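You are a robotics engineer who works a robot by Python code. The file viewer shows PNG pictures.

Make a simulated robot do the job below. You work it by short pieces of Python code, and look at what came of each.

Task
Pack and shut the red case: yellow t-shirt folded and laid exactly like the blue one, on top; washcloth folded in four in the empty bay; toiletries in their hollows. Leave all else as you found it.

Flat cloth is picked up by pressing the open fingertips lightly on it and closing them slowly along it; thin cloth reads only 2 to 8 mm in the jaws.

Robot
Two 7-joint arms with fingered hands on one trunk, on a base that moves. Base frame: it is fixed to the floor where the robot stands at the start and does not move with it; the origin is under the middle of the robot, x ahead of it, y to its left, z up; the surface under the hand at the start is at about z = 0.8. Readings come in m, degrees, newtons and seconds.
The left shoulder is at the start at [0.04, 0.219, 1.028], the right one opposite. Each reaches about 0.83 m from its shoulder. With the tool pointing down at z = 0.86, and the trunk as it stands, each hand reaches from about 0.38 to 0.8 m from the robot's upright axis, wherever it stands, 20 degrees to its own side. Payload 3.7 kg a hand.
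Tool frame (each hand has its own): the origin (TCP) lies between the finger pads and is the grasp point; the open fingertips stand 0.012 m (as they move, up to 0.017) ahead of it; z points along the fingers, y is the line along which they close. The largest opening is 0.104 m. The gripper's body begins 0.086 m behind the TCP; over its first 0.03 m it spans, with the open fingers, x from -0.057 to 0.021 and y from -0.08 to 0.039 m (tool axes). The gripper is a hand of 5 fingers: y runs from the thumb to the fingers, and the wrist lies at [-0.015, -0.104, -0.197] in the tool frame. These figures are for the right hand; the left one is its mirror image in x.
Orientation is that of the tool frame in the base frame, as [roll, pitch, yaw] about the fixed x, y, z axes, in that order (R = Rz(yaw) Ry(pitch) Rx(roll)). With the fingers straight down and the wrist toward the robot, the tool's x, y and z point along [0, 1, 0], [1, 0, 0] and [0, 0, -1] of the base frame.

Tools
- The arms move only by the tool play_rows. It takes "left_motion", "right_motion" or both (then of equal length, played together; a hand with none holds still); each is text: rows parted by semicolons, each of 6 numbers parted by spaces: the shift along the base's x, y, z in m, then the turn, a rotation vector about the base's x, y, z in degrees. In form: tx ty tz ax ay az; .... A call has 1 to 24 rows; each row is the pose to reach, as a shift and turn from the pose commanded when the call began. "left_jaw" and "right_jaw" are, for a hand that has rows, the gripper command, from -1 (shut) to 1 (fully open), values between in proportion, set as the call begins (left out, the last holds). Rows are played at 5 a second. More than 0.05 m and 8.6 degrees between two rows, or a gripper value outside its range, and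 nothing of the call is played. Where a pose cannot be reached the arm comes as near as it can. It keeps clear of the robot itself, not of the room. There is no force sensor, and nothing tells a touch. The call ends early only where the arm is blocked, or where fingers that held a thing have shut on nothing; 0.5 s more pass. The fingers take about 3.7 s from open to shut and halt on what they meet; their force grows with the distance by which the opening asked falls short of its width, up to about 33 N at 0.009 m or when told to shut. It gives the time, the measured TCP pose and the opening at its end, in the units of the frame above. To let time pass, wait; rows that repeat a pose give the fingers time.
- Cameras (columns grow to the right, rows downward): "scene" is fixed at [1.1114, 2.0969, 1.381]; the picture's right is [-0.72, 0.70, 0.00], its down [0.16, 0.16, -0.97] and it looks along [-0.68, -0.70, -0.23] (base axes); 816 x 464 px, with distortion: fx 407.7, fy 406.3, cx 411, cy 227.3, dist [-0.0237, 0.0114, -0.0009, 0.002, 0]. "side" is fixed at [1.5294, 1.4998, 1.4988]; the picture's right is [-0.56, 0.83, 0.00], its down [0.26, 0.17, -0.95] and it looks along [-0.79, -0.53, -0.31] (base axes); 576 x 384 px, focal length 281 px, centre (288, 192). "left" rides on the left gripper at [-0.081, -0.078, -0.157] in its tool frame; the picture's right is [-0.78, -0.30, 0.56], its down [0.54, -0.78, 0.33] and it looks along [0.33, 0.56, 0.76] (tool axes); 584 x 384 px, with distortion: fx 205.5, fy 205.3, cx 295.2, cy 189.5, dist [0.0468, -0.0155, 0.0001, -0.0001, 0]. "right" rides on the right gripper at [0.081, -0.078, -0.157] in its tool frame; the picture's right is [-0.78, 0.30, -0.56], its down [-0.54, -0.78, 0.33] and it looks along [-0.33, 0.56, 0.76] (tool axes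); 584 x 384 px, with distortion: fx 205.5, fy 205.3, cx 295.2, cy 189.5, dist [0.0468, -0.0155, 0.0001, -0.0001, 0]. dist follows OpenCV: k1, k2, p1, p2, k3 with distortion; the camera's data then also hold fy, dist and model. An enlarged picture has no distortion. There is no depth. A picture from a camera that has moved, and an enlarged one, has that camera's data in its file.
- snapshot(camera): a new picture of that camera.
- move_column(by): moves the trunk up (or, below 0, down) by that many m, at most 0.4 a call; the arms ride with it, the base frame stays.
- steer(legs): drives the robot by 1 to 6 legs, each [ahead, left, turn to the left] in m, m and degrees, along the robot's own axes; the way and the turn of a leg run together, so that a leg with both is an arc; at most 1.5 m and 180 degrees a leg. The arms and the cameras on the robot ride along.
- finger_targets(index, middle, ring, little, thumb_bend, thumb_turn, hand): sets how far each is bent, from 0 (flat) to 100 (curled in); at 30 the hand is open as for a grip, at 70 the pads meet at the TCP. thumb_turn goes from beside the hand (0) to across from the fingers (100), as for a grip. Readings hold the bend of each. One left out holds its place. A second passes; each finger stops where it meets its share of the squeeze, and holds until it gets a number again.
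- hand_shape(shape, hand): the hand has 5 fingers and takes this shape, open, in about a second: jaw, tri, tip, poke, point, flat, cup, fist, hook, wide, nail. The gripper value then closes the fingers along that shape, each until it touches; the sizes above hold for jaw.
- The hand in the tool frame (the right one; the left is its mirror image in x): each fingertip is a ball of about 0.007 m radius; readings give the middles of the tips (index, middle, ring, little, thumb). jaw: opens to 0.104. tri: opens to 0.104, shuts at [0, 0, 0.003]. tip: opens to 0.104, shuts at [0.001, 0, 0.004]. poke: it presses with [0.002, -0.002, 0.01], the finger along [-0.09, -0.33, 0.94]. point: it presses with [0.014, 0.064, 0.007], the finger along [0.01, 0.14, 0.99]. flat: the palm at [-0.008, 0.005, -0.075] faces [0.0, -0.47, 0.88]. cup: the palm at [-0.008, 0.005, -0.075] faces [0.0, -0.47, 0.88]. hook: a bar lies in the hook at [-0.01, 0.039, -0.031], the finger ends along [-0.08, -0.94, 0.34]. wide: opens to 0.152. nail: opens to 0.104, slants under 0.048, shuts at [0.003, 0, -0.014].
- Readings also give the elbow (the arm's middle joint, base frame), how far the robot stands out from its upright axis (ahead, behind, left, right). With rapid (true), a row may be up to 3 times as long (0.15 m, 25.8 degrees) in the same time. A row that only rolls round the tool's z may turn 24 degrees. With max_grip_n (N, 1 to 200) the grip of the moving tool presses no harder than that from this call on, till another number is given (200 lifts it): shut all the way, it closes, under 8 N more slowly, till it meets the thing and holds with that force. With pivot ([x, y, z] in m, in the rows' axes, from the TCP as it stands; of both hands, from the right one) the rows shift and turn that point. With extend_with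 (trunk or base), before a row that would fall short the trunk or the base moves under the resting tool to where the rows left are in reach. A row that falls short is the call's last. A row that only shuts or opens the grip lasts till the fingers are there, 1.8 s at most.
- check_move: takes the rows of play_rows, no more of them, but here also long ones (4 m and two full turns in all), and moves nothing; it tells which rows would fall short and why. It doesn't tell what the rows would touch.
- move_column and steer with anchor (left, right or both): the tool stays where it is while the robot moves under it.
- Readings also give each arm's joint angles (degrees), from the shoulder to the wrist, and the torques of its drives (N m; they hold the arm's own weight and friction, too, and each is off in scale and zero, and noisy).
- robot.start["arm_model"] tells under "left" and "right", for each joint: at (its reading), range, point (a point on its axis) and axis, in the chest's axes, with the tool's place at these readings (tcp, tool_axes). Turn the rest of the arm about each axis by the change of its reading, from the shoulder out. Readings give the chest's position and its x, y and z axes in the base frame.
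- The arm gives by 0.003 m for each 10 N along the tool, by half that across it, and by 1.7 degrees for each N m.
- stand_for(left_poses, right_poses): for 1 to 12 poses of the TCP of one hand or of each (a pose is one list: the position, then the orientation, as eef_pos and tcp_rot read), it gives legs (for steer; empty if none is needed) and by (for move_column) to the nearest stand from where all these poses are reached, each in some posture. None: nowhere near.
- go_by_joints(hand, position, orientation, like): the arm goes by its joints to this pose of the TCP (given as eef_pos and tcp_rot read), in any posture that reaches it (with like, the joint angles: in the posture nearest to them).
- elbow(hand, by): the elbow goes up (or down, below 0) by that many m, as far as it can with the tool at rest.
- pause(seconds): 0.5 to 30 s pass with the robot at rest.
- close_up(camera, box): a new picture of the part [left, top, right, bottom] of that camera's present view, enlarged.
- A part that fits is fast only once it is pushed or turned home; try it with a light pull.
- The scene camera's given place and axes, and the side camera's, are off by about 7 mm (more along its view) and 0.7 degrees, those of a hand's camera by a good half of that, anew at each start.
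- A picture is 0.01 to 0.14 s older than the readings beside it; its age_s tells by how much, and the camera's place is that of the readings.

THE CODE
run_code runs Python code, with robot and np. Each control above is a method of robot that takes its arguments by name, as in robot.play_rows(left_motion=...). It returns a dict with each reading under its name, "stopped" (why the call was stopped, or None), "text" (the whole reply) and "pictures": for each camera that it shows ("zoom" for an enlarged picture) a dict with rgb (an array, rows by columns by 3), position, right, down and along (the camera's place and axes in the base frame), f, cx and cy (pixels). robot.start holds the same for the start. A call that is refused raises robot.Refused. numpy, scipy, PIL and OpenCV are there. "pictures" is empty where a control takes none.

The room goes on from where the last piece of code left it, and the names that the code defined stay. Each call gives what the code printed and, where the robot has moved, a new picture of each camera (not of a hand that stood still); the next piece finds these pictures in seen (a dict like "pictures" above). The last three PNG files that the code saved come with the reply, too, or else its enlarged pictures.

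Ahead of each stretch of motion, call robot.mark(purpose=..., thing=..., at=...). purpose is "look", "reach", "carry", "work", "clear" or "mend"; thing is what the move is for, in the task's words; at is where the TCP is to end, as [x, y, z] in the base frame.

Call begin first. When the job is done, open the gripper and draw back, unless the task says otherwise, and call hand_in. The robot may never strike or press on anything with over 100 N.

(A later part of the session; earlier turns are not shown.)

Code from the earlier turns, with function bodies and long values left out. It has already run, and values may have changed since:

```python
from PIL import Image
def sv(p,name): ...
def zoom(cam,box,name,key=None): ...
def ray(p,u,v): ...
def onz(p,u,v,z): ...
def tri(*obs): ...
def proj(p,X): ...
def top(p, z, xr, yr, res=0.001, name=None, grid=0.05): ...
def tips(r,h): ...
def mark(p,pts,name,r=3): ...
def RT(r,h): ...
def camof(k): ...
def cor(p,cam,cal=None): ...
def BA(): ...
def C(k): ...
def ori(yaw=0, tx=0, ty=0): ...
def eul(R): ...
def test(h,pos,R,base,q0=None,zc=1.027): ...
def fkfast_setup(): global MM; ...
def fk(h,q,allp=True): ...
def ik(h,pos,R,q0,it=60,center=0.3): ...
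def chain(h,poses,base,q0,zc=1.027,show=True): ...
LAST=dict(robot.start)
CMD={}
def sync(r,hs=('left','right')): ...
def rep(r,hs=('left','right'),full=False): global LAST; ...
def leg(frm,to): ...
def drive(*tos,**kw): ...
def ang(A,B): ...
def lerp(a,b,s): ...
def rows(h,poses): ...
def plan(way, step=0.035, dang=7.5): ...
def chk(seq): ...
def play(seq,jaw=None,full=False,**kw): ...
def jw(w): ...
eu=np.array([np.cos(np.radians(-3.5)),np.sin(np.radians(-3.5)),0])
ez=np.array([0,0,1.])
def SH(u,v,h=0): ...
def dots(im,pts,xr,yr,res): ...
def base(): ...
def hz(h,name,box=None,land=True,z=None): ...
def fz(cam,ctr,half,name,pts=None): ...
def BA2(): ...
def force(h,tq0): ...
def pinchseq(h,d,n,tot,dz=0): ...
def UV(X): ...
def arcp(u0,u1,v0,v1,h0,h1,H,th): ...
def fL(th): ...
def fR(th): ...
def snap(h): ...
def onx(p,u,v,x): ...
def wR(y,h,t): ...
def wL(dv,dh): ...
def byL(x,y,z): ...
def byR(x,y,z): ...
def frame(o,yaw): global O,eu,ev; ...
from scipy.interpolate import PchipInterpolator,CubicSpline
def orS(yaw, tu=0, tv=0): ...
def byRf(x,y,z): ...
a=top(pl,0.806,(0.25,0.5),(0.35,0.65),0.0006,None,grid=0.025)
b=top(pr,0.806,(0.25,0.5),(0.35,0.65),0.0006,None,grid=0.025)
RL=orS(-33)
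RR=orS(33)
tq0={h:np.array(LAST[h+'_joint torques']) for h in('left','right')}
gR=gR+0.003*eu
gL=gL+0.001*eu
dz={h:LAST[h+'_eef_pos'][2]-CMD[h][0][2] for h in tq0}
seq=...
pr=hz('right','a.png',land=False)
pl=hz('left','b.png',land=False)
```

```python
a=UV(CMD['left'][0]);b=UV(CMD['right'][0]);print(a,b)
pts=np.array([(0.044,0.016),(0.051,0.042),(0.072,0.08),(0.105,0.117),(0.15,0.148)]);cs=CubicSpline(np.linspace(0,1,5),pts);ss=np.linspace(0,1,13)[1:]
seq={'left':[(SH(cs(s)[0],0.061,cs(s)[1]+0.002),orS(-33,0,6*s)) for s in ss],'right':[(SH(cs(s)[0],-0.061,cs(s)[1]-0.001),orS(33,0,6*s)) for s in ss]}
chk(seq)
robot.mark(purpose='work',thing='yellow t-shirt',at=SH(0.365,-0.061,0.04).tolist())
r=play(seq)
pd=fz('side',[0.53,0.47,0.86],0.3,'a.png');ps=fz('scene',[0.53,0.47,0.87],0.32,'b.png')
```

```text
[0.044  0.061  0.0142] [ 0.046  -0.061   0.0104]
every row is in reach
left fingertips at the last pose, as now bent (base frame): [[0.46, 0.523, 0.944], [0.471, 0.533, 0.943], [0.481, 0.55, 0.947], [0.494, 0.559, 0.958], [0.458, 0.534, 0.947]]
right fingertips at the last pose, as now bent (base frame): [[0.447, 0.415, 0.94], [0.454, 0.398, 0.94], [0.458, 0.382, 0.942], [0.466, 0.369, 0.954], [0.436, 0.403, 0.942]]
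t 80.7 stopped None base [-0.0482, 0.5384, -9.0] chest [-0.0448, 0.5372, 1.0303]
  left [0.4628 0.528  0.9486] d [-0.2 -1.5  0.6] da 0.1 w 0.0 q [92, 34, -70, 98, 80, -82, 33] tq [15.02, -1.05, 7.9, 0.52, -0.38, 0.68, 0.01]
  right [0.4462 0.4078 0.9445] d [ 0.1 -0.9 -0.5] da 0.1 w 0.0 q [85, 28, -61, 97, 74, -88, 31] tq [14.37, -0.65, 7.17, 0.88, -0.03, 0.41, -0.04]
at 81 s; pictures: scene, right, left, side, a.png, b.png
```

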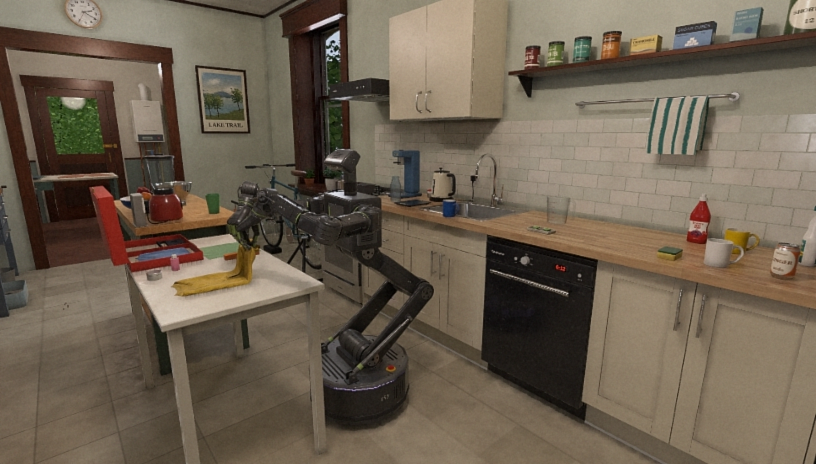

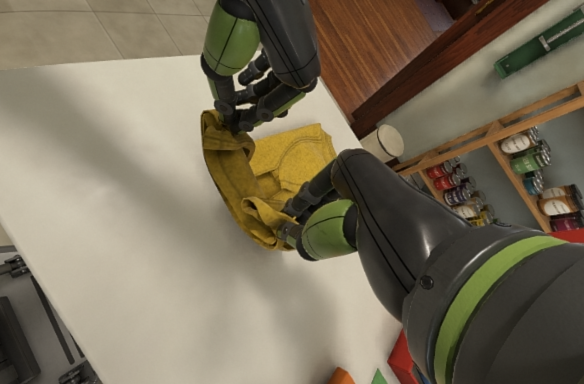

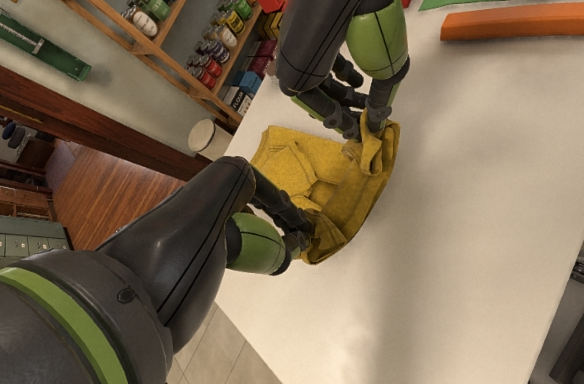

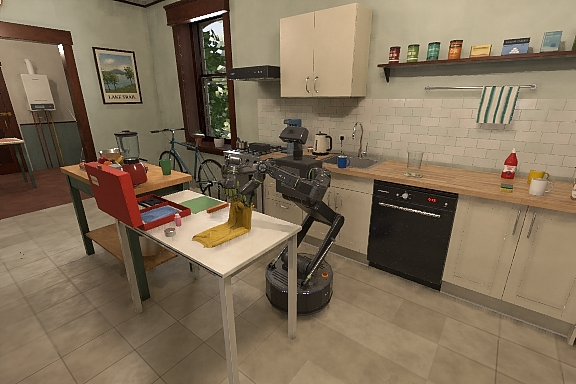

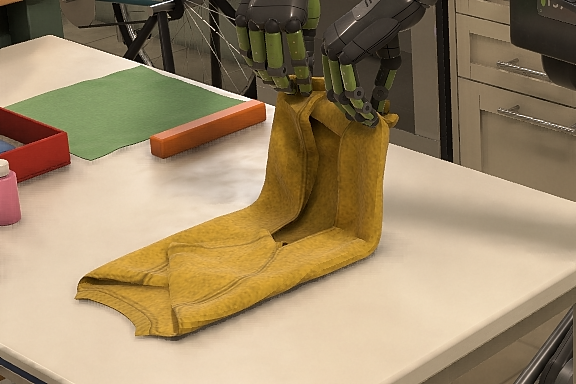

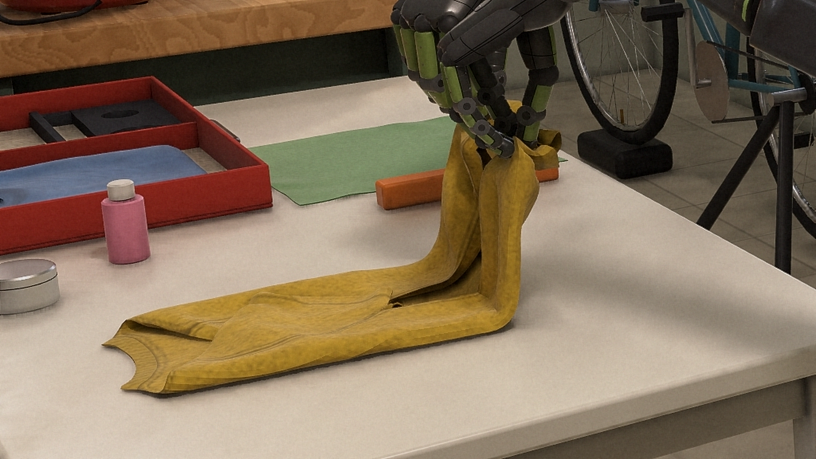

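```python
cR=tri((pd,75,297),(ps,102,345));cL=tri((pd,135,335),(ps,121,387));print(cR,cL,UV(cR[0]),UV(cL[0]))
k=tri((pd,377,246),(ps,513,318));print('kink L',k,UV(k[0]))
k=tri((pd,256,204),(ps,430,259));print('kink R',k,UV(k[0]))
```

```text
(array([0.7342, 0.3685, 0.7994]), [0.001, 0.001]) (array([0.7499, 0.4761, 0.8   ]), [0.0002, 0.0002]) [ 0.441  -0.0607  0.0014] [0.4416 0.048  0.002 ]
kink L (array([0.4899, 0.5498, 0.8064]), [0.0008, 0.0008]) [0.1738 0.0848 0.0084]
kink R (array([0.4819, 0.3633, 0.8057]), [0.0024, 0.0024]) [ 0.1918 -0.101   0.0077]
at 81 s; pictures: none, as the robot has not moved
```

```python
def both(u,h,tv,vc=-0.004,yaw=33): return {'left':(SH(u,vc+0.061,h+0.002),orS(-yaw,0,tv)),'right':(SH(u,vc-0.061,h-0.001),orS(yaw,0,tv))}
def seqof(L): return {h:[x[h] for x in L] for h in('left','right')}
r=play(seqof([both(0.157,0.159,7,-0.001),both(0.164,0.169,7.5,-0.002),both(0.172,0.177,8,-0.003)]))
b=base();r=drive((b[0]+0.105*eu[0],b[1]+0.105*eu[1],b[2]))
a=UV(CMD['left'][0]);c=UV(CMD['right'][0]);print(a,c)
u0=(a[0]+c[0])/2;v0=(a[1]+c[1])/2
pts=np.array([(u0,0.177),(0.312,0.145),(0.338,0.105),(0.354,0.068),(0.362,0.042)]);cs=CubicSpline(np.linspace(0,1,5),pts);ss=np.linspace(0,1,12)[1:]
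seq=seqof([both(*cs(s),8+10*s,v0+(-0.006-v0)*min(1,2*s)) for s in ss]);chk(seq)
r=play(seq)
pd=fz('side',[0.62,0.44,0.83],0.2,'a.png');ps=fz('scene',[0.62,0.44,0.83],0.2,'b.png')
top(snap('right'),0.81,(0.45,0.8),(0.3,0.6),0.0006,'c.png',grid=0.025)
```

```text
t 82.5 stopped None base [-0.0482, 0.5384, -9.0] chest [-0.0447, 0.5373, 1.0303]
  left [0.4845 0.5219 0.9771] d [ 0.1 -1.6  0.1] da 0.2 w 0.0 q [96, 30, -69, 88, 84, -85, 28] tq [15.32, -1.94, 7.59, 0.27, -0.17, 0.64, -0.02]
  right [0.4674 0.4012 0.9733] d [-0.  -1.5 -0.7] da 0.3 w 0.0 q [89, 25, -60, 87, 78, -90, 26] tq [15.99, 0.06, 7.17, 1.31, 0.04, 0.45, -0.03]
legs [[0.105, 0.0018, 0.0]]
t 84.5 stopped None base [0.0571, 0.524, -9.0] chest [0.0611, 0.5221, 1.0305]
  left [0.5899 0.5068 0.9767] d [0. 0. 0.] da 0.0 w 0.0 q [96, 30, -69, 88, 84, -85, 28] tq [16.15, -1.21, 7.9, 0.69, -0.21, 0.6, 0.01]
  right [0.5728 0.3864 0.9732] d [0. 0. 0.] da 0.0 w 0.0 q [89, 25, -60, 87, 77, -90, 26] tq [16.05, -0.07, 7.38, 1.03, 0.12, 0.35, 0.05]
[0.2788 0.0561 0.1787] [ 0.2786 -0.0655  0.1752]
every row is in reach
left fingertips at the last pose, as now bent (base frame): [[0.668, 0.488, 0.839], [0.679, 0.498, 0.836], [0.69, 0.515, 0.837], [0.704, 0.525, 0.847], [0.667, 0.499, 0.842]]
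right fingertips at the last pose, as now bent (base frame): [[0.657, 0.382, 0.833], [0.662, 0.365, 0.831], [0.666, 0.349, 0.834], [0.676, 0.334, 0.843], [0.646, 0.372, 0.839]]
t 87.3 stopped None base [0.0572, 0.524, -9.0] chest [0.0618, 0.5219, 1.0305]
  left [0.6718 0.4941 0.842 ] d [-0.3  0.  -0. ] da 0.3 w 0.0 q [84, 17, -72, 56, 83, -78, 8] tq [18.48, -1.05, 6.36, 2.36, 0.04, 0.56, 0.01]
  right [0.6552 0.3734 0.8391] d [0.  0.1 0.1] da 0.4 w 0.0 q [81, 13, -63, 53, 75, -81, 4] tq [17.5, -0.08, 6.1, 2.35, 0.39, 0.33, -0.01]
at 89 s; pictures: scene, right, left, side, a.png, b.png, c.png
```

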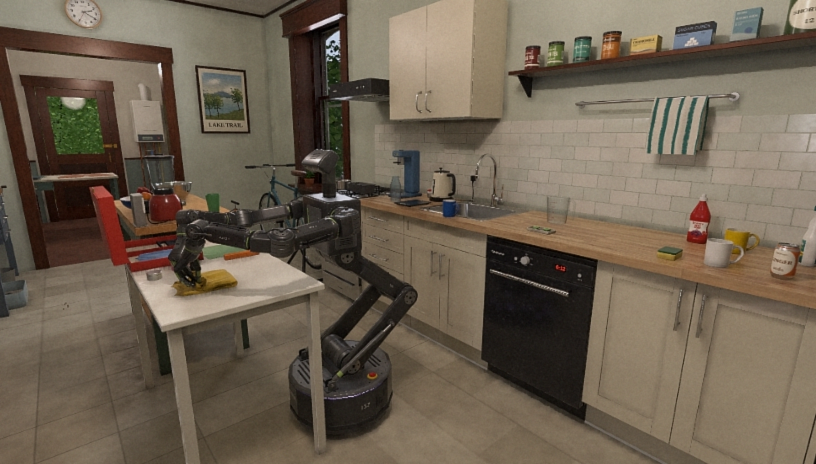

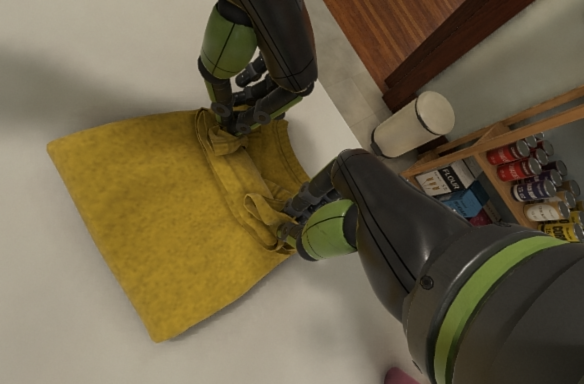

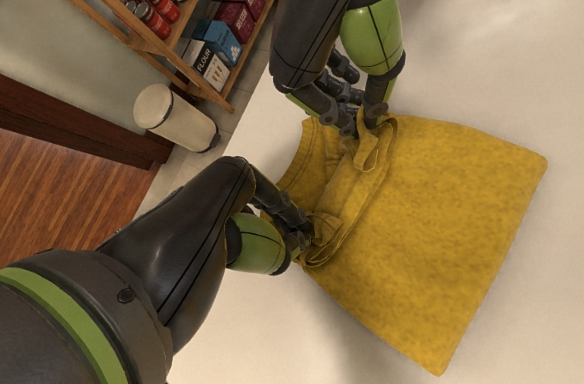

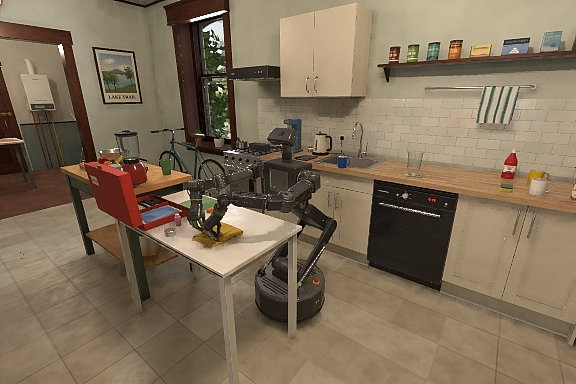

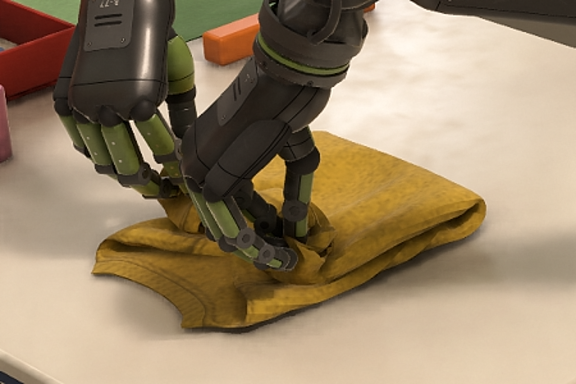

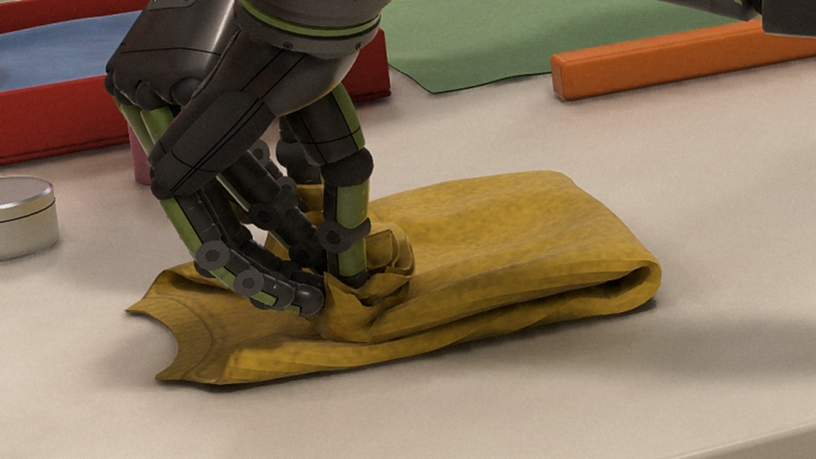

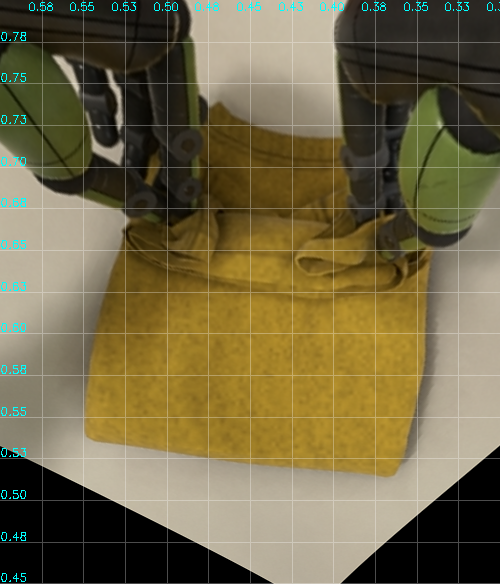

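```python
pr=snap('right');pl=snap('left')
for n,o in {'crease L':[(pr,47,146),(pl,440,376),(pd,485,208),(ps,660,275)],'crease R':[(pr,156,342),(pl,547,162),(pd,322,133),(ps,556,173)],'colR':[(pd,92,272),(ps,125,311),(pl,309,117)],'colL':[(pd,182,326),(ps,155,377),(pr,286,121)]}.items():
    X,e=tri(*o);print(n,X,UV(X),e)
```

```text
crease L [0.5388 0.5459 0.8158] [0.2228 0.0877 0.0178] [0.0026, 0.0051, 0.0018, 0.0014]
crease R [0.5202 0.3667 0.8205] [ 0.2293 -0.0923  0.0225] [0.001, 0.0049, 0.0024, 0.0032]
colR [0.7309 0.3604 0.7956] [ 0.4388 -0.0692 -0.0024] [0.0023, 0.0019, 0.0011]
colL [0.747  0.4733 0.7979] [ 0.439   0.0449 -0.0001] [0.0003, 0.002, 0.0019]
at 90 s; pictures: none, as the robot has not moved
```

```python
robot.mark(purpose='clear',thing='yellow t-shirt',at=SH(0.36,-0.067,0.09).tolist())
L=[both(0.362+0.001*k,0.042+0.002*k,18,-0.006) for k in range(1,5)]+[both(0.372,0.06,15,-0.006),both(0.376,0.07,10,-0.006),both(0.374,0.08,3,-0.006),both(0.366,0.088,-4,-0.006),both(0.355,0.092,-10,-0.006)]
seq=seqof(L);chk(seq)
r=play(seq,jaw={'left':jw(0.036),'right':jw(0.036)})
pd=fz('side',[0.62,0.44,0.83],0.2,'a.png');ps=fz('scene',[0.62,0.44,0.83],0.2,'b.png')
pr=hz('right','c.png',box=[130,100,370,320],z=0.825);pl=snap('left')
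```

```text
every row is in reach
left fingertips at the last pose, as now bent (base frame): [[0.663, 0.489, 0.888], [0.674, 0.499, 0.889], [0.683, 0.516, 0.895], [0.692, 0.527, 0.909], [0.661, 0.5, 0.889]]
right fingertips at the last pose, as now bent (base frame): [[0.653, 0.382, 0.885], [0.658, 0.365, 0.886], [0.659, 0.35, 0.892], [0.665, 0.336, 0.905], [0.641, 0.373, 0.885]]
t 92.7 stopped None base [0.0571, 0.524, -9.0] chest [0.0612, 0.5223, 1.0319]
  left [0.6645 0.4953 0.8932] d [-0.7  0.2  1.2] da 0.2 w 0.0354 q [85, 32, -75, 91, 60, -64, 28] tq [16.59, -2.03, 8.37, 1.56, -0.4, 0.7, 0.03]
  right [0.6477 0.3743 0.8897] d [-0.5  0.1  0.7] da 0.3 w 0.0362 q [78, 28, -65, 89, 56, -69, 23] tq [16.24, 0.41, 7.84, 1.69, -0.05, 0.52, -0.12]
at 93 s; pictures: scene, right, left, side, a.png, b.png, c.png
```

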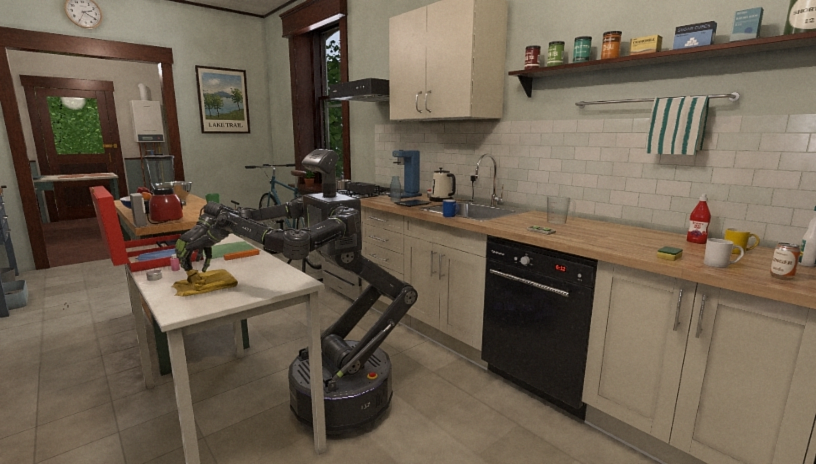

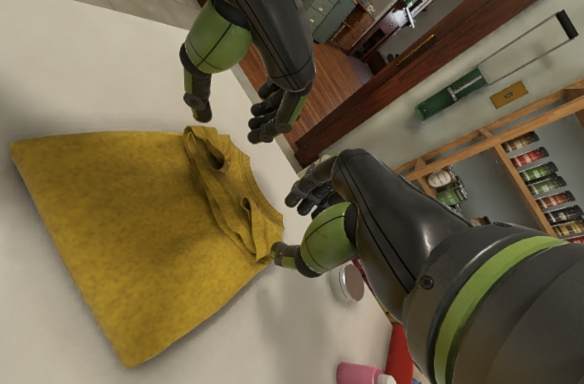

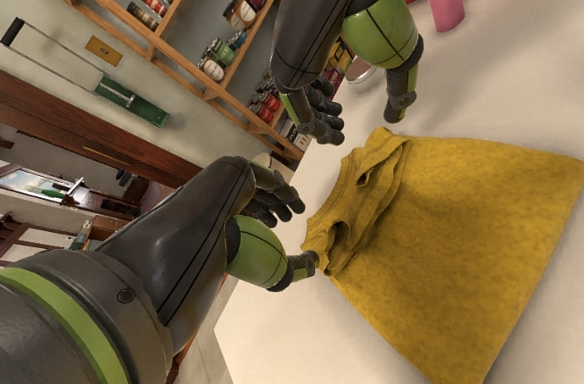

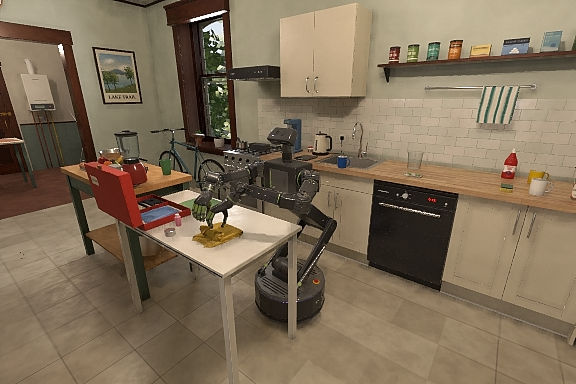

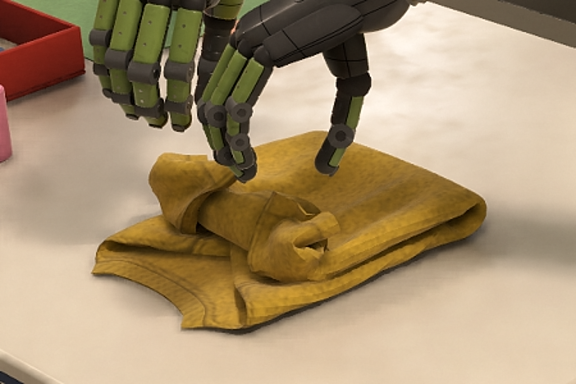

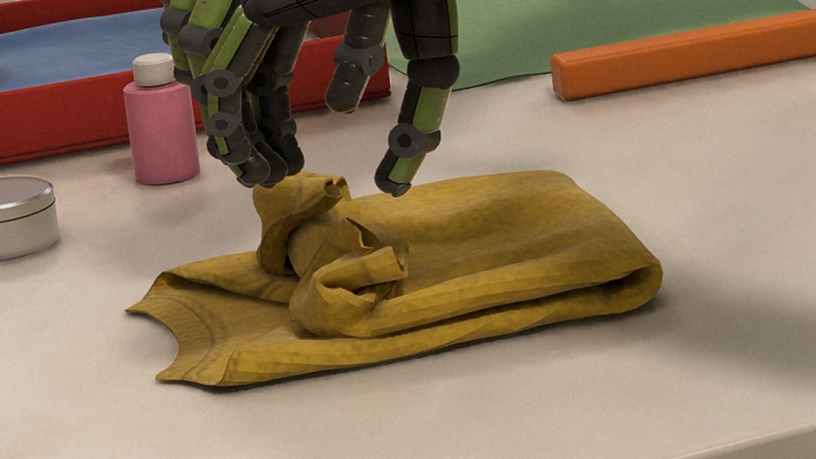

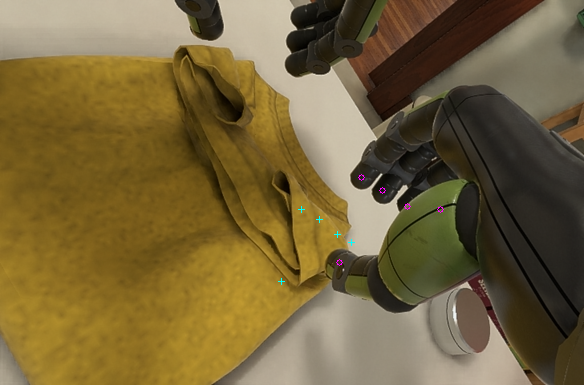

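```python
for n,o in {'L free edge':[(pd,333,213),(ps,400,247)],'R free edge':[(pd,213,155),(ps,345,178)],'L flap tip':[(pd,301,203),(ps,348,218)],'L front':[(pd,249,262),(ps,290,305)]}.items():
    X,e=tri(*o);print(n,UV(X),e)
print([np.round(UV(x),3).tolist() for x in np.vstack([tips(LAST,'left')[[0,4]],tips(LAST,'right')[[0,4]]])])
def thumbs(u,h,tv=-12,vc=-0.005,dv=0.071):
    o={}
    for hd,s,dz in(('left',1,0.002),('right',-1,-0.001)):
        R=orS(-s*31,0,tv);o[hd]=(SH(u,vc+s*dv,h+0.008+dz)-R@np.array([0,-0.026,0.003]),R)
    return o
L=[thumbs(0.312,0.055),thumbs(0.305,0.032),thumbs(0.308,0.026),thumbs(0.365,0.025)]
seq=plan({h:[x[h] for x in L] for h in('left','right')},step=[0.02,0.015,0.01,0.008]);chk(seq)
robot.mark(purpose='work',thing='yellow t-shirt',at=thumbs(0.42,0.02)['right'][0].tolist())
r=play(seq)
pd=fz('side',[0.62,0.44,0.83],0.2,'a.png');ps=fz('scene',[0.62,0.44,0.83],0.2,'b.png')
```

```text
L free edge [0.336  0.07   0.0503] [0.0004, 0.0004]
R free edge [ 0.3366 -0.07    0.0472] [0.0005, 0.0005]
L flap tip [0.3571 0.0671 0.0665] [0.0023, 0.0023]
L front [0.3811 0.0365 0.0202] [0.0004, 0.0004]
[[0.372, 0.037, 0.093], [0.333, 0.069, 0.088], [0.373, -0.048, 0.091], [0.333, -0.081, 0.085]]
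every row is in reach
left fingertips at the last pose, as now bent (base frame): [[0.712, 0.468, 0.841], [0.722, 0.481, 0.842], [0.733, 0.494, 0.848], [0.741, 0.505, 0.862], [0.676, 0.505, 0.833]]
right fingertips at the last pose, as now bent (base frame): [[0.701, 0.389, 0.837], [0.707, 0.374, 0.839], [0.713, 0.358, 0.844], [0.718, 0.346, 0.859], [0.657, 0.364, 0.83]]
t 96.5 stopped None base [0.0572, 0.524, -9.0] chest [0.0613, 0.5222, 1.0304]
  left [0.6959 0.4883 0.8405] d [ 0.2 -0.1 -0.1] da 0.1 w 0.0354 q [80, 29, -78, 84, 54, -56, 29] tq [16.32, -1.82, 8.13, 1.59, -0.39, 0.85, -0.04]
  right [0.6798 0.3741 0.8372] d [ 0.1 -0.2 -0.4] da 0.1 w 0.0362 q [74, 25, -68, 82, 51, -60, 23] tq [16.04, 0.12, 8.19, 2.31, -0.07, 0.5, -0.03]
at 97 s; pictures: scene, right, left, side, a.png, b.png
```

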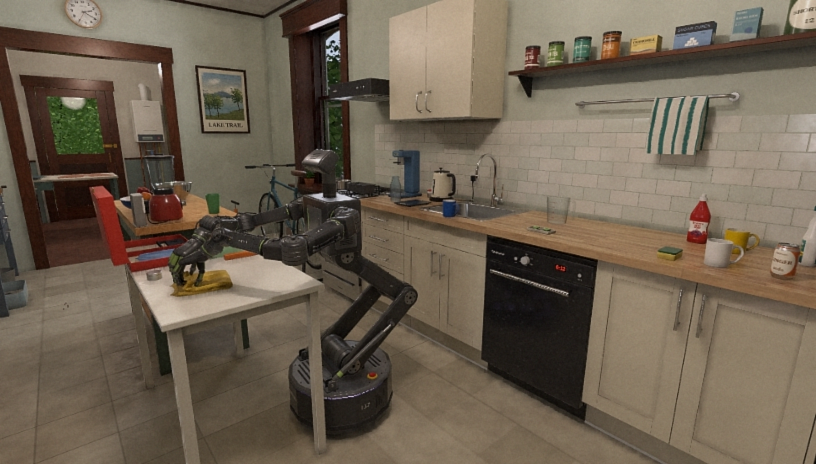

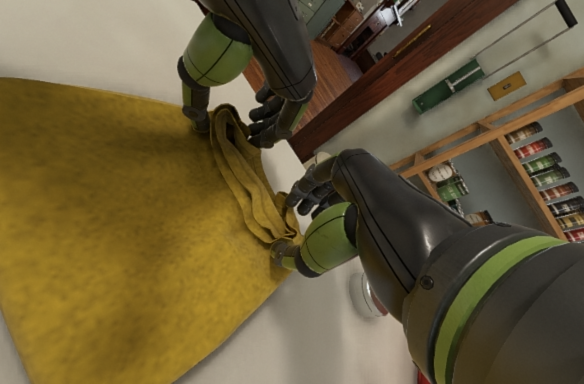

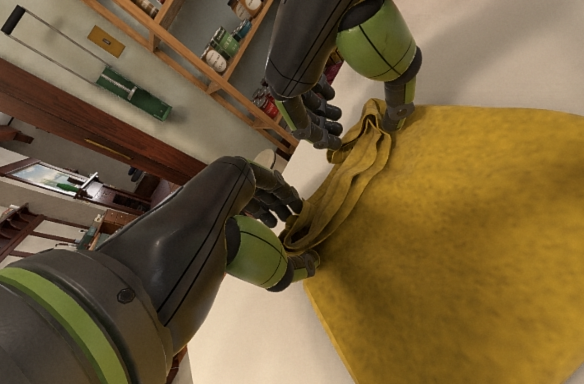

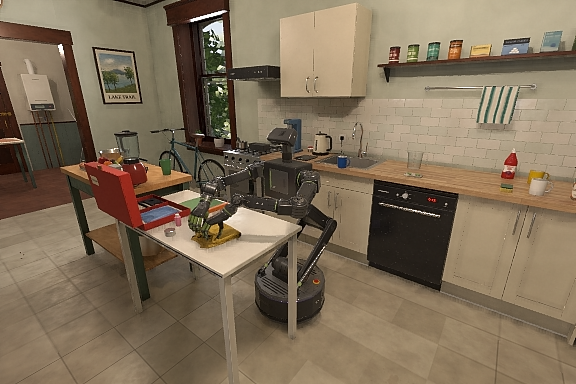

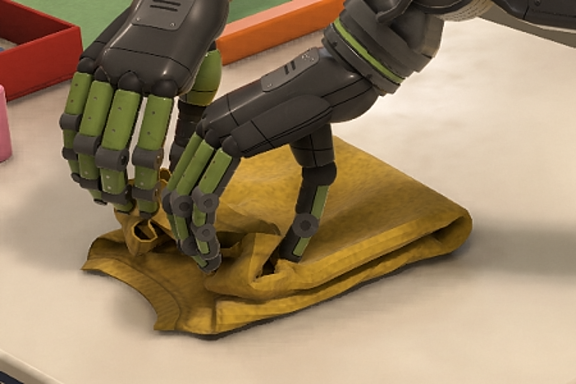

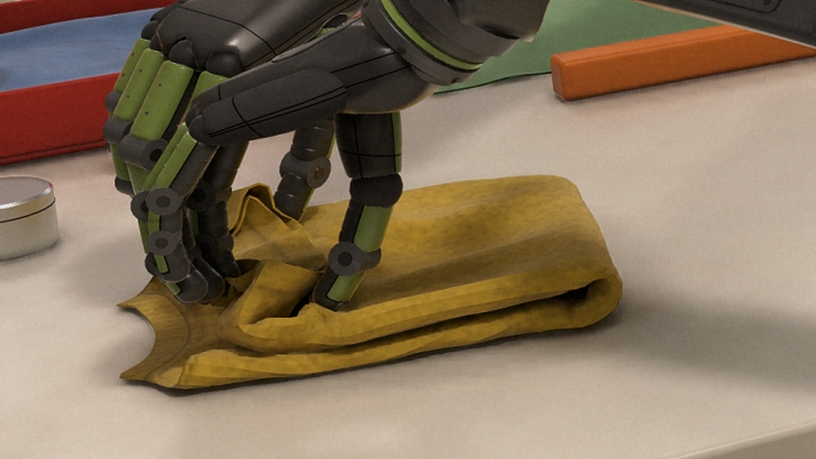

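```python
robot.mark(purpose='mend',thing='yellow t-shirt',at=SH(0.34,-0.04,0.08).tolist())
pL,RL=CMD['left'];pR,RR=CMD['right']
seq=plan({'left':[(pL-0.008*eu+0.025*ez,RL),(pL-0.015*eu+0.055*ez,RL),(SH(0.36,0.17,0.11),orS(-35,0,-10))],
          'right':[(pR-0.008*eu+0.025*ez,RR),(pR-0.015*eu+0.055*ez,RR),(SH(0.335,-0.045,0.09),orS(8,0,-20))]},step=[0.013,0.015,0.03]);chk(seq)
r=play(seq)
pd=fz('side',[0.64,0.44,0.83],0.2,'a.png');ps=fz('scene',[0.64,0.44,0.83],0.2,'b.png')
pl=snap('left');pr=snap('right');top(pl,0.82,(0.45,0.82),(0.28,0.6),0.0006,'c.png',grid=0.025)
```

```text
every row is in reach
left fingertips at the last pose, as now bent (base frame): [[0.701, 0.587, 0.907], [0.712, 0.599, 0.909], [0.723, 0.611, 0.914], [0.733, 0.621, 0.928], [0.668, 0.626, 0.901]]
right fingertips at the last pose, as now bent (base frame): [[0.656, 0.405, 0.892], [0.656, 0.388, 0.893], [0.655, 0.371, 0.897], [0.652, 0.357, 0.911], [0.608, 0.398, 0.876]]
t 100.6 stopped None base [0.0572, 0.524, -9.0] chest [0.0612, 0.5227, 1.0312]
  left [0.6859 0.6084 0.9076] d [-0.3  0.2 -0.4] da 0.3 w 0.0354 q [85, 46, -72, 91, 74, -60, 10] tq [15.56, -1.47, 8.15, 1.12, -0.29, 0.8, 0.03]
  right [0.6316 0.3994 0.8877] d [ 0.1  0.6 -0.3] da 0.1 w 0.0362 q [75, 24, -69, 103, 27, -82, 61] tq [15.12, -0.55, 7.27, 1.36, -0.59, 0.36, -0.13]
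at 101 s; pictures: scene, right, left, side, a.png, b.png, c.png
```

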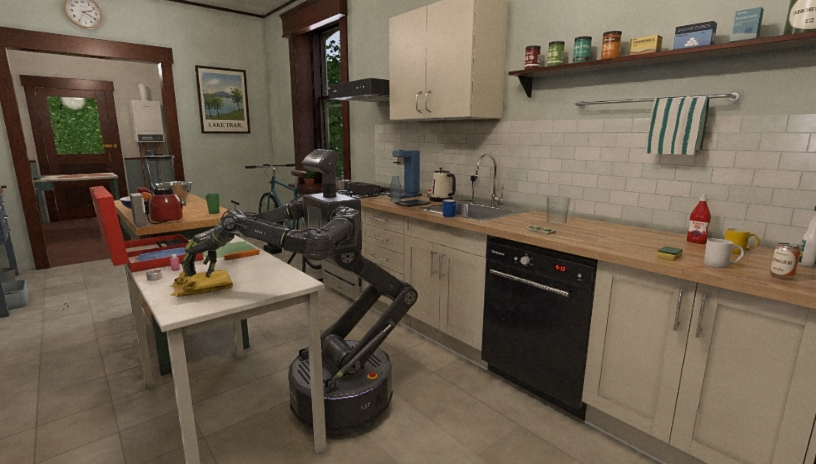

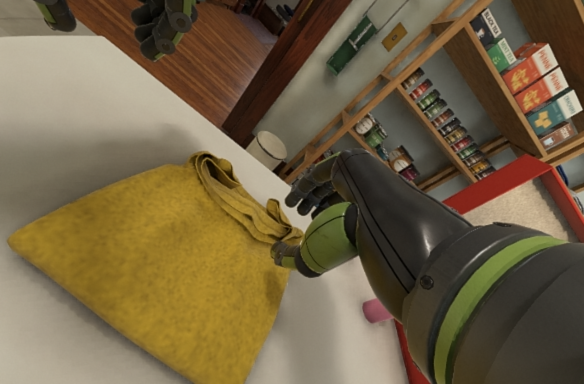

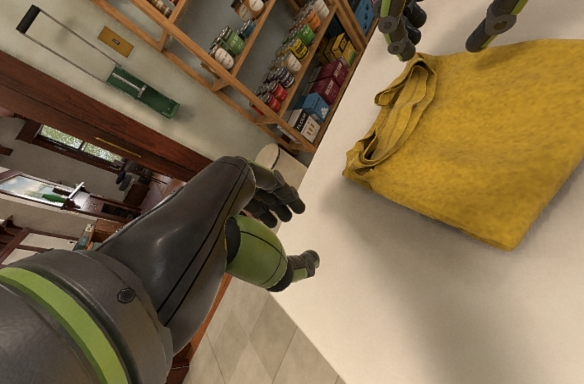

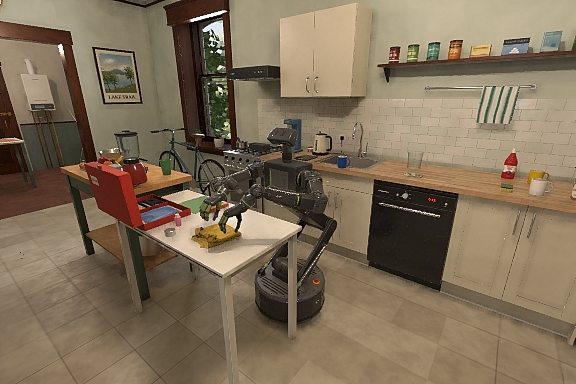

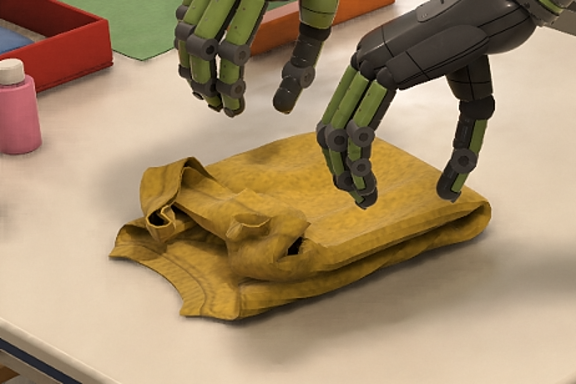

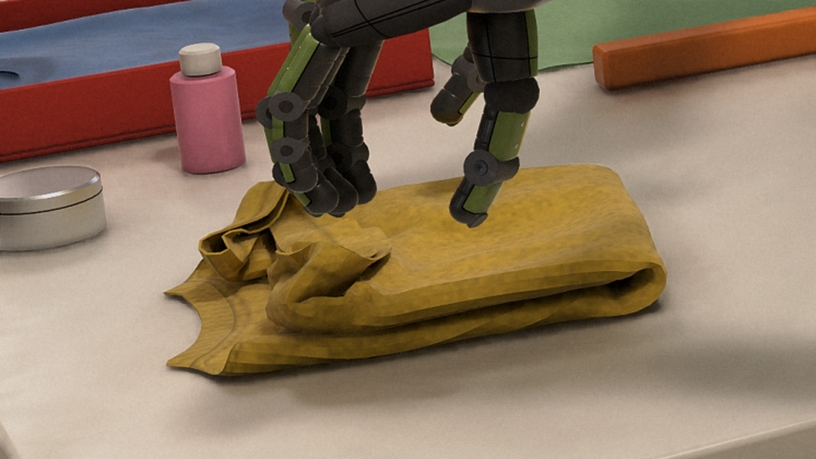

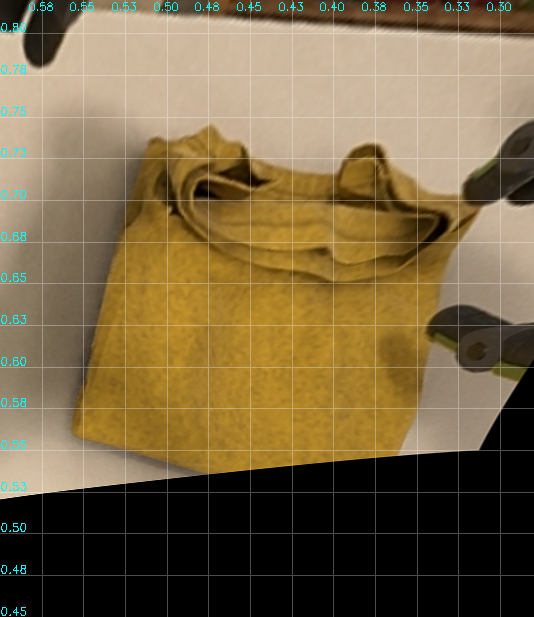

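```python
M={}
for n,o in {'crease L':[(pr,9,241),(pl,512,249),(pd,490,210),(ps,665,278)],'crease R':[(pd,330,133),(ps,606,167)],'colR':[(pd,109,256),(ps,163,293)],'colL':[(pd,179,313),(ps,165,362)],
            'shoulder L':[(pd,236,318),(ps,220,373)],'edge L':[(pd,310,222),(ps,391,247)],'edge R':[(pd,190,157),(ps,283,183)]}.items():
    X,e=tri(*o);M[n]=X;print(n,X,UV(X),e)
pr2=hz('right','a.png',box=[170,130,330,280],z=0.82);pl2=hz('left','b.png',box=[330,30,470,200],land=False)
```

```text
crease L [0.5607 0.5521 0.8146] [0.2436 0.0969 0.0166] [0.0024, 0.0024, 0.0004, 0.0001]
crease R [0.512  0.3397 0.8046] [ 0.2249 -0.1201  0.0066] [0.004, 0.004]
colR [0.736  0.36   0.7995] [ 0.4439 -0.0689  0.0015] [0.0003, 0.0003]
colL [0.7616 0.4638 0.8005] [0.4548 0.0374 0.0025] [0.0002, 0.0002]
shoulder L [0.7486 0.504  0.8034] [0.4363 0.0754 0.0054] [0.0003, 0.0003]
edge L [0.6672 0.4895 0.8375] [0.3578 0.0497 0.0395] [0.0035, 0.0035]
edge R [0.6811 0.3851 0.8551] [ 0.386  -0.0516  0.0571] [0.0041, 0.0041]
at 101 s; pictures: a.png, b.png
```

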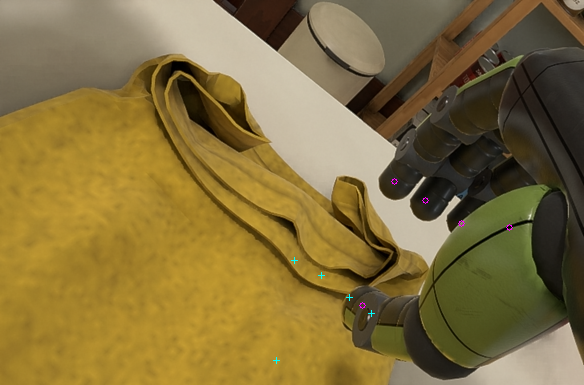

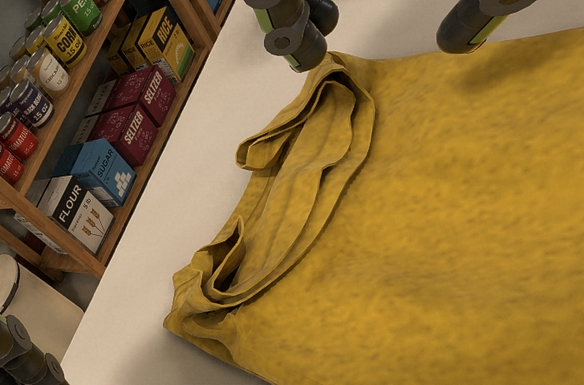

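```python
def epi(pa,ua,va,pb,curve):
    best=None
    c=np.array(curve,float)
    for i in range(len(c)-1):
        for s in np.linspace(0,1,12):
            q=c[i]+(c[i+1]-c[i])*s;X,e=tri((pa,ua,va),(pb,*q));o,d=ray(pa,ua,va);er=np.linalg.norm(np.cross(X-o,d))
            if best is None or er<best[0]:best=(er,X,q)
    return best
frame((0.749-0.44*np.cos(np.radians(-13.8)),0.412-0.44*np.sin(np.radians(-13.8))),-13.8)
print('notch',UV(tri((pr2,297,222),(pl2,325,168))[0]))
cv=[(335,58),(365,85),(375,110),(368,150),(345,190),(322,232),(290,268),(250,296),(220,305)]
for u,v in[(158,105),(180,150),(215,185),(260,225),(295,275),(330,290)]:
    e,X,q=epi(pr2,u,v,pl2,cv);print(UV(X),round(e,4),q.round())
for n in M: print(n,UV(M[n]))
```

```text
notch [ 0.3544 -0.0153  0.0379]
[0.3071 0.0502 0.082 ] 0.0 [313. 242.]
[0.3702 0.0474 0.0059] 0.0 [257. 291.]
[0.3259 0.0211 0.0522] 0.0001 [330. 217.]
[ 0.3308 -0.0027  0.0471] 0.0 [351. 179.]
[ 0.3549 -0.0349  0.0111] 0.0002 [358. 168.]
[ 0.3527 -0.0509  0.0227] 0.0003 [372. 128.]
crease L [0.2237 0.0911 0.0166]
crease R [ 0.2271 -0.1267  0.0066]
colR [ 0.4398 -0.0536  0.0015]
colL [0.4399 0.0533 0.0025]
shoulder L [0.4177 0.0892 0.0054]
edge L [0.3421 0.0557 0.0395]
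edge R [ 0.3805 -0.0423  0.0571]
at 101 s; pictures: none, as the robot has not moved
```

```python
vc=0.008;ut=0.296
def pin(w,tv,z,h='right',vc=vc,ut=ut,yaw=0):
    R=orS(yaw,0,tv);T=SH(ut,vc,0);T[2]=z
    return (T-R@np.array([0,-(w/2+0.0075),0.003]),R)
seq=plan({'right':[pin(0.004,-20,0.86),pin(0.004,-20,0.828),pin(0.004,-20,0.8115)]},step=[0.012,0.012,0.005]);chk(seq)
tq0={'right':np.array(LAST['right_joint torques'])}
r=play(seq,jaw={'right':jw(0.004)},full=True);print(force('right',tq0['right']))
pd=fz('side',[0.64,0.44,0.83],0.2,'a.png');ps=fz('scene',[0.64,0.44,0.83],0.2,'b.png')
```

```text
every row is in reach
right fingertips at the last pose, as now bent (base frame): [[0.644, 0.452, 0.822], [0.64, 0.436, 0.822], [0.635, 0.419, 0.825], [0.629, 0.405, 0.838], [0.596, 0.458, 0.806]]
t 103.5 stopped None base [0.0571, 0.524, -9.0] chest [0.0607, 0.5232, 1.031]
  right [0.6188 0.4532 0.8186] d [0.1 1.  1. ] da 0.4 w 0.0043 q [68, 12, -76, 98, 12, -93, 78] tq [13.42, -1.11, 6.8, 1.37, -0.46, 0.01, -0.15]
    bend [68.0, 68.0, 68.0, 68.0, 68.0, 100.0] tips [[0.006, 0.01, 0.0037], [-0.0106, 0.0093, 0.0042], [-0.0285, 0.0092, 0.0011], [-0.0425, 0.012, -0.0122], [0.0006, -0.0091, 0.0023]] elbow [0.347, 0.2082, 0.9192]
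[ 1.5261 -0.0726  1.5744]
at 104 s; pictures: scene, right, side, a.png, b.png
```

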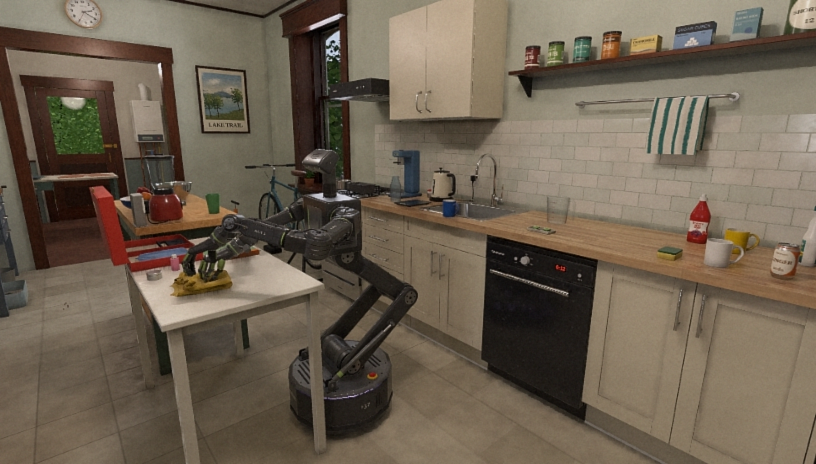

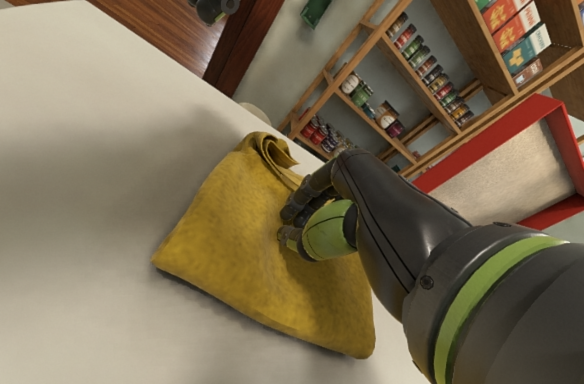

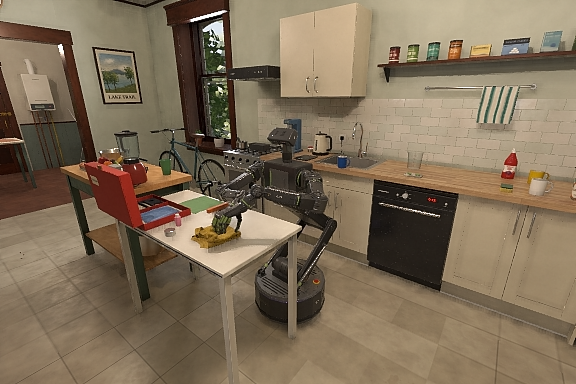

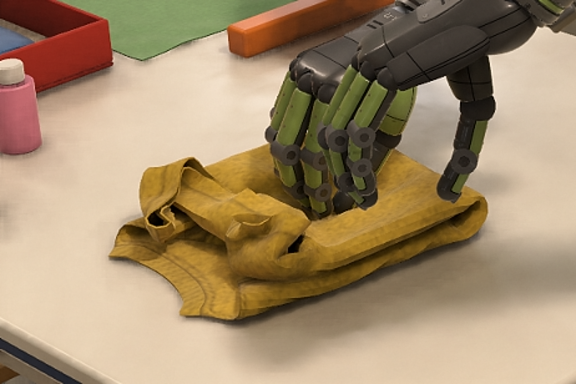

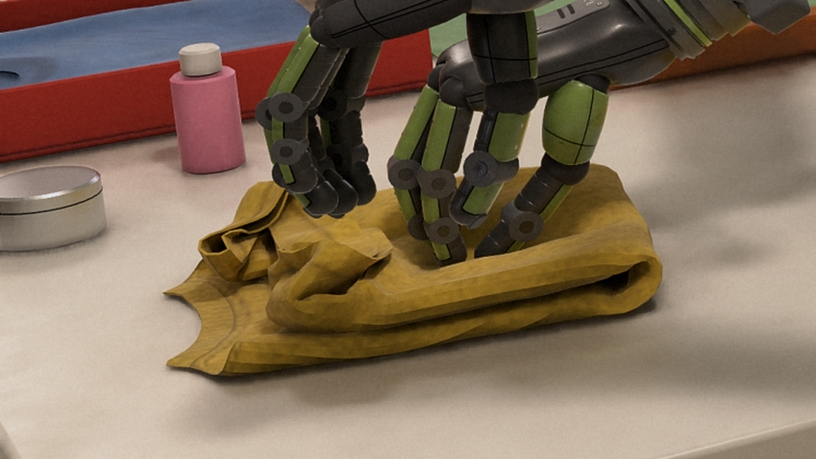

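```python
L=[]
for k in range(1,21):
    w=min(0.104,0.004+0.0056*k);d=w+0.015;tv=-np.degrees(np.arcsin(min(0.34,(0.007+0.003*min(1,w/0.04))/d)))
    L.append(pin(w,tv,0.8095))
seq={'right':L};chk(seq)
robot.mark(purpose='work',thing='yellow t-shirt',at=L[-1][0].tolist())
r=play(seq,jaw={'right':1},full=True);print(force('right',tq0['right']))
pd=fz('side',[0.64,0.44,0.83],0.2,'a.png');ps=fz('scene',[0.64,0.44,0.83],0.2,'b.png');pl2=hz('left','c.png',box=[320,20,480,220],land=False)
```

```text
every row is in reach
right fingertips at the last pose, as now bent (base frame): [[0.676, 0.444, 0.814], [0.673, 0.428, 0.815], [0.665, 0.412, 0.817], [0.663, 0.398, 0.83], [0.664, 0.441, 0.815]]
t 110.5 stopped None base [0.0572, 0.524, -9.0] chest [0.0611, 0.5233, 1.03]
  right [0.6683 0.4404 0.8175] d [-0.1  0.4  0. ] da 0.4 w 0.0929 q [73, 7, -69, 76, 31, -86, 65] tq [15.77, -0.9, 6.72, 2.69, -0.47, 0.06, -0.1]
    bend [30.0, 30.0, 30.0, 30.0, 38.0, 97.0] tips [[0.0058, 0.0586, 0.0027], [-0.011, 0.0585, 0.0037], [-0.0274, 0.0594, 0.0003], [-0.0428, 0.0566, -0.0184], [0.0017, -0.0566, 0.0012]] elbow [0.3629, 0.2331, 0.9471]
[ 3.5973  0.1703 -2.1646]
at 112 s; pictures: scene, right, side, a.png, b.png, c.png
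```

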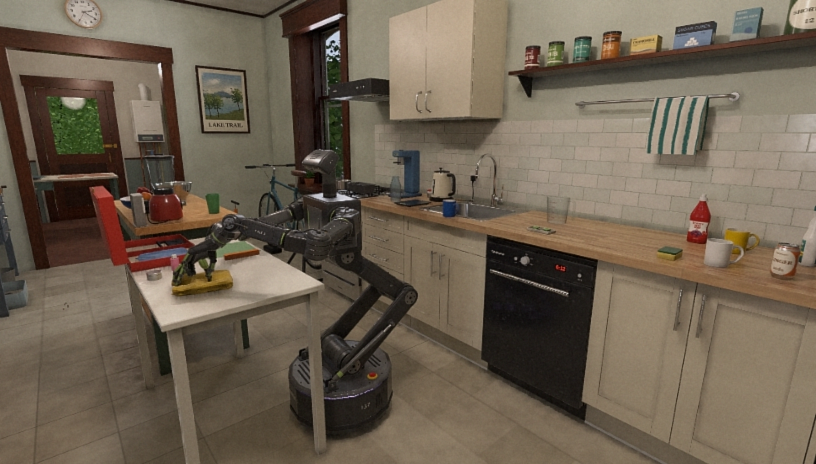

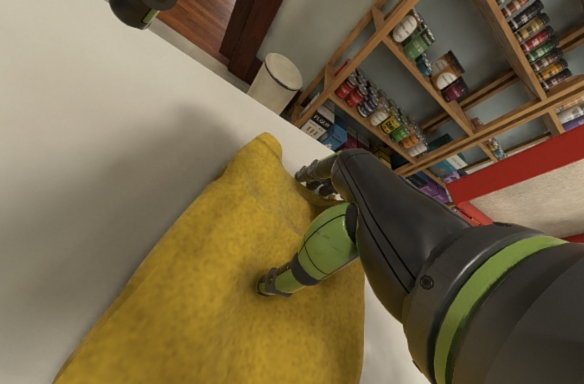

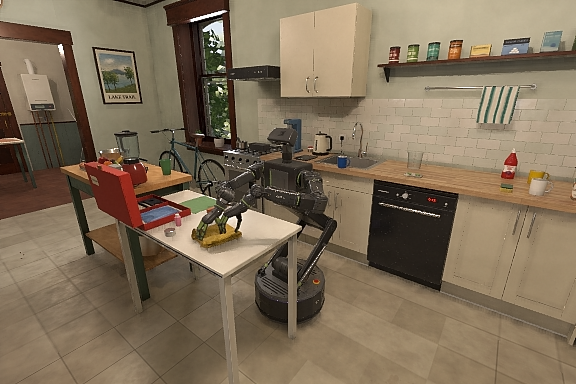

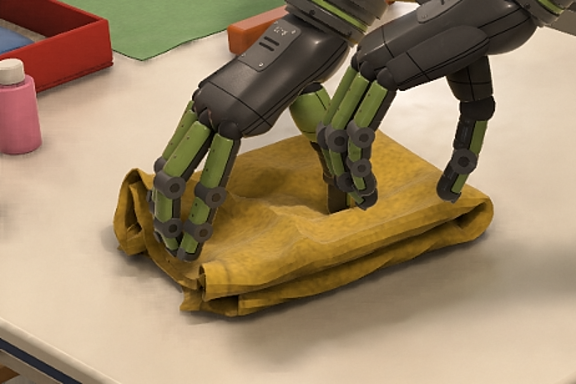

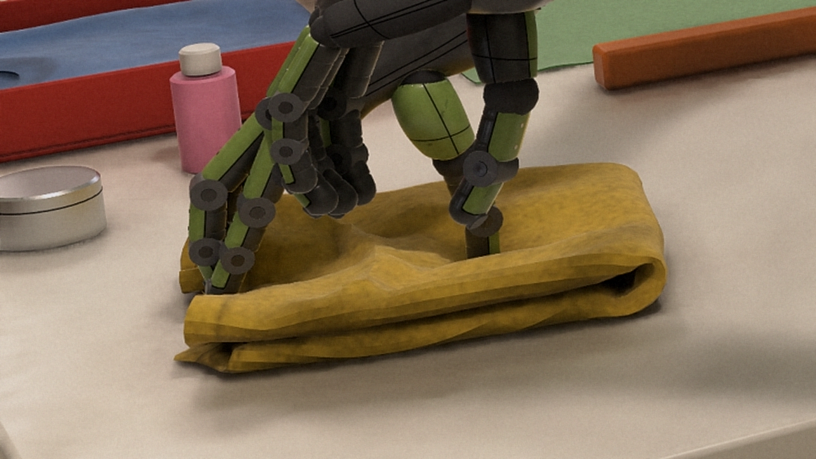

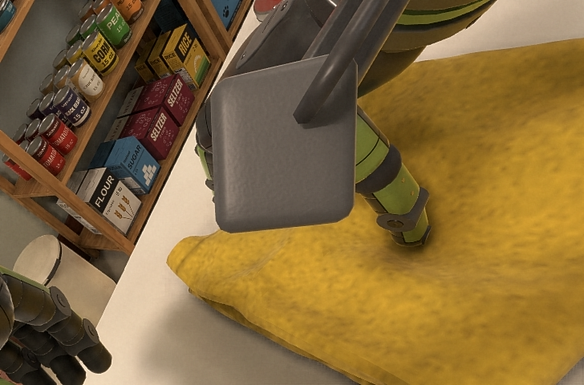

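```python
pa=fz('scene',[0.45,-0.6,0.95],0.5,'a.png');pb=fz('side',[0.45,-0.6,0.95],0.5,'b.png');pc=fz('scene',[0.3,0.1,0.25],0.7,'c.png')
```

```text
at 115 s; pictures: a.png, b.png, c.png
```

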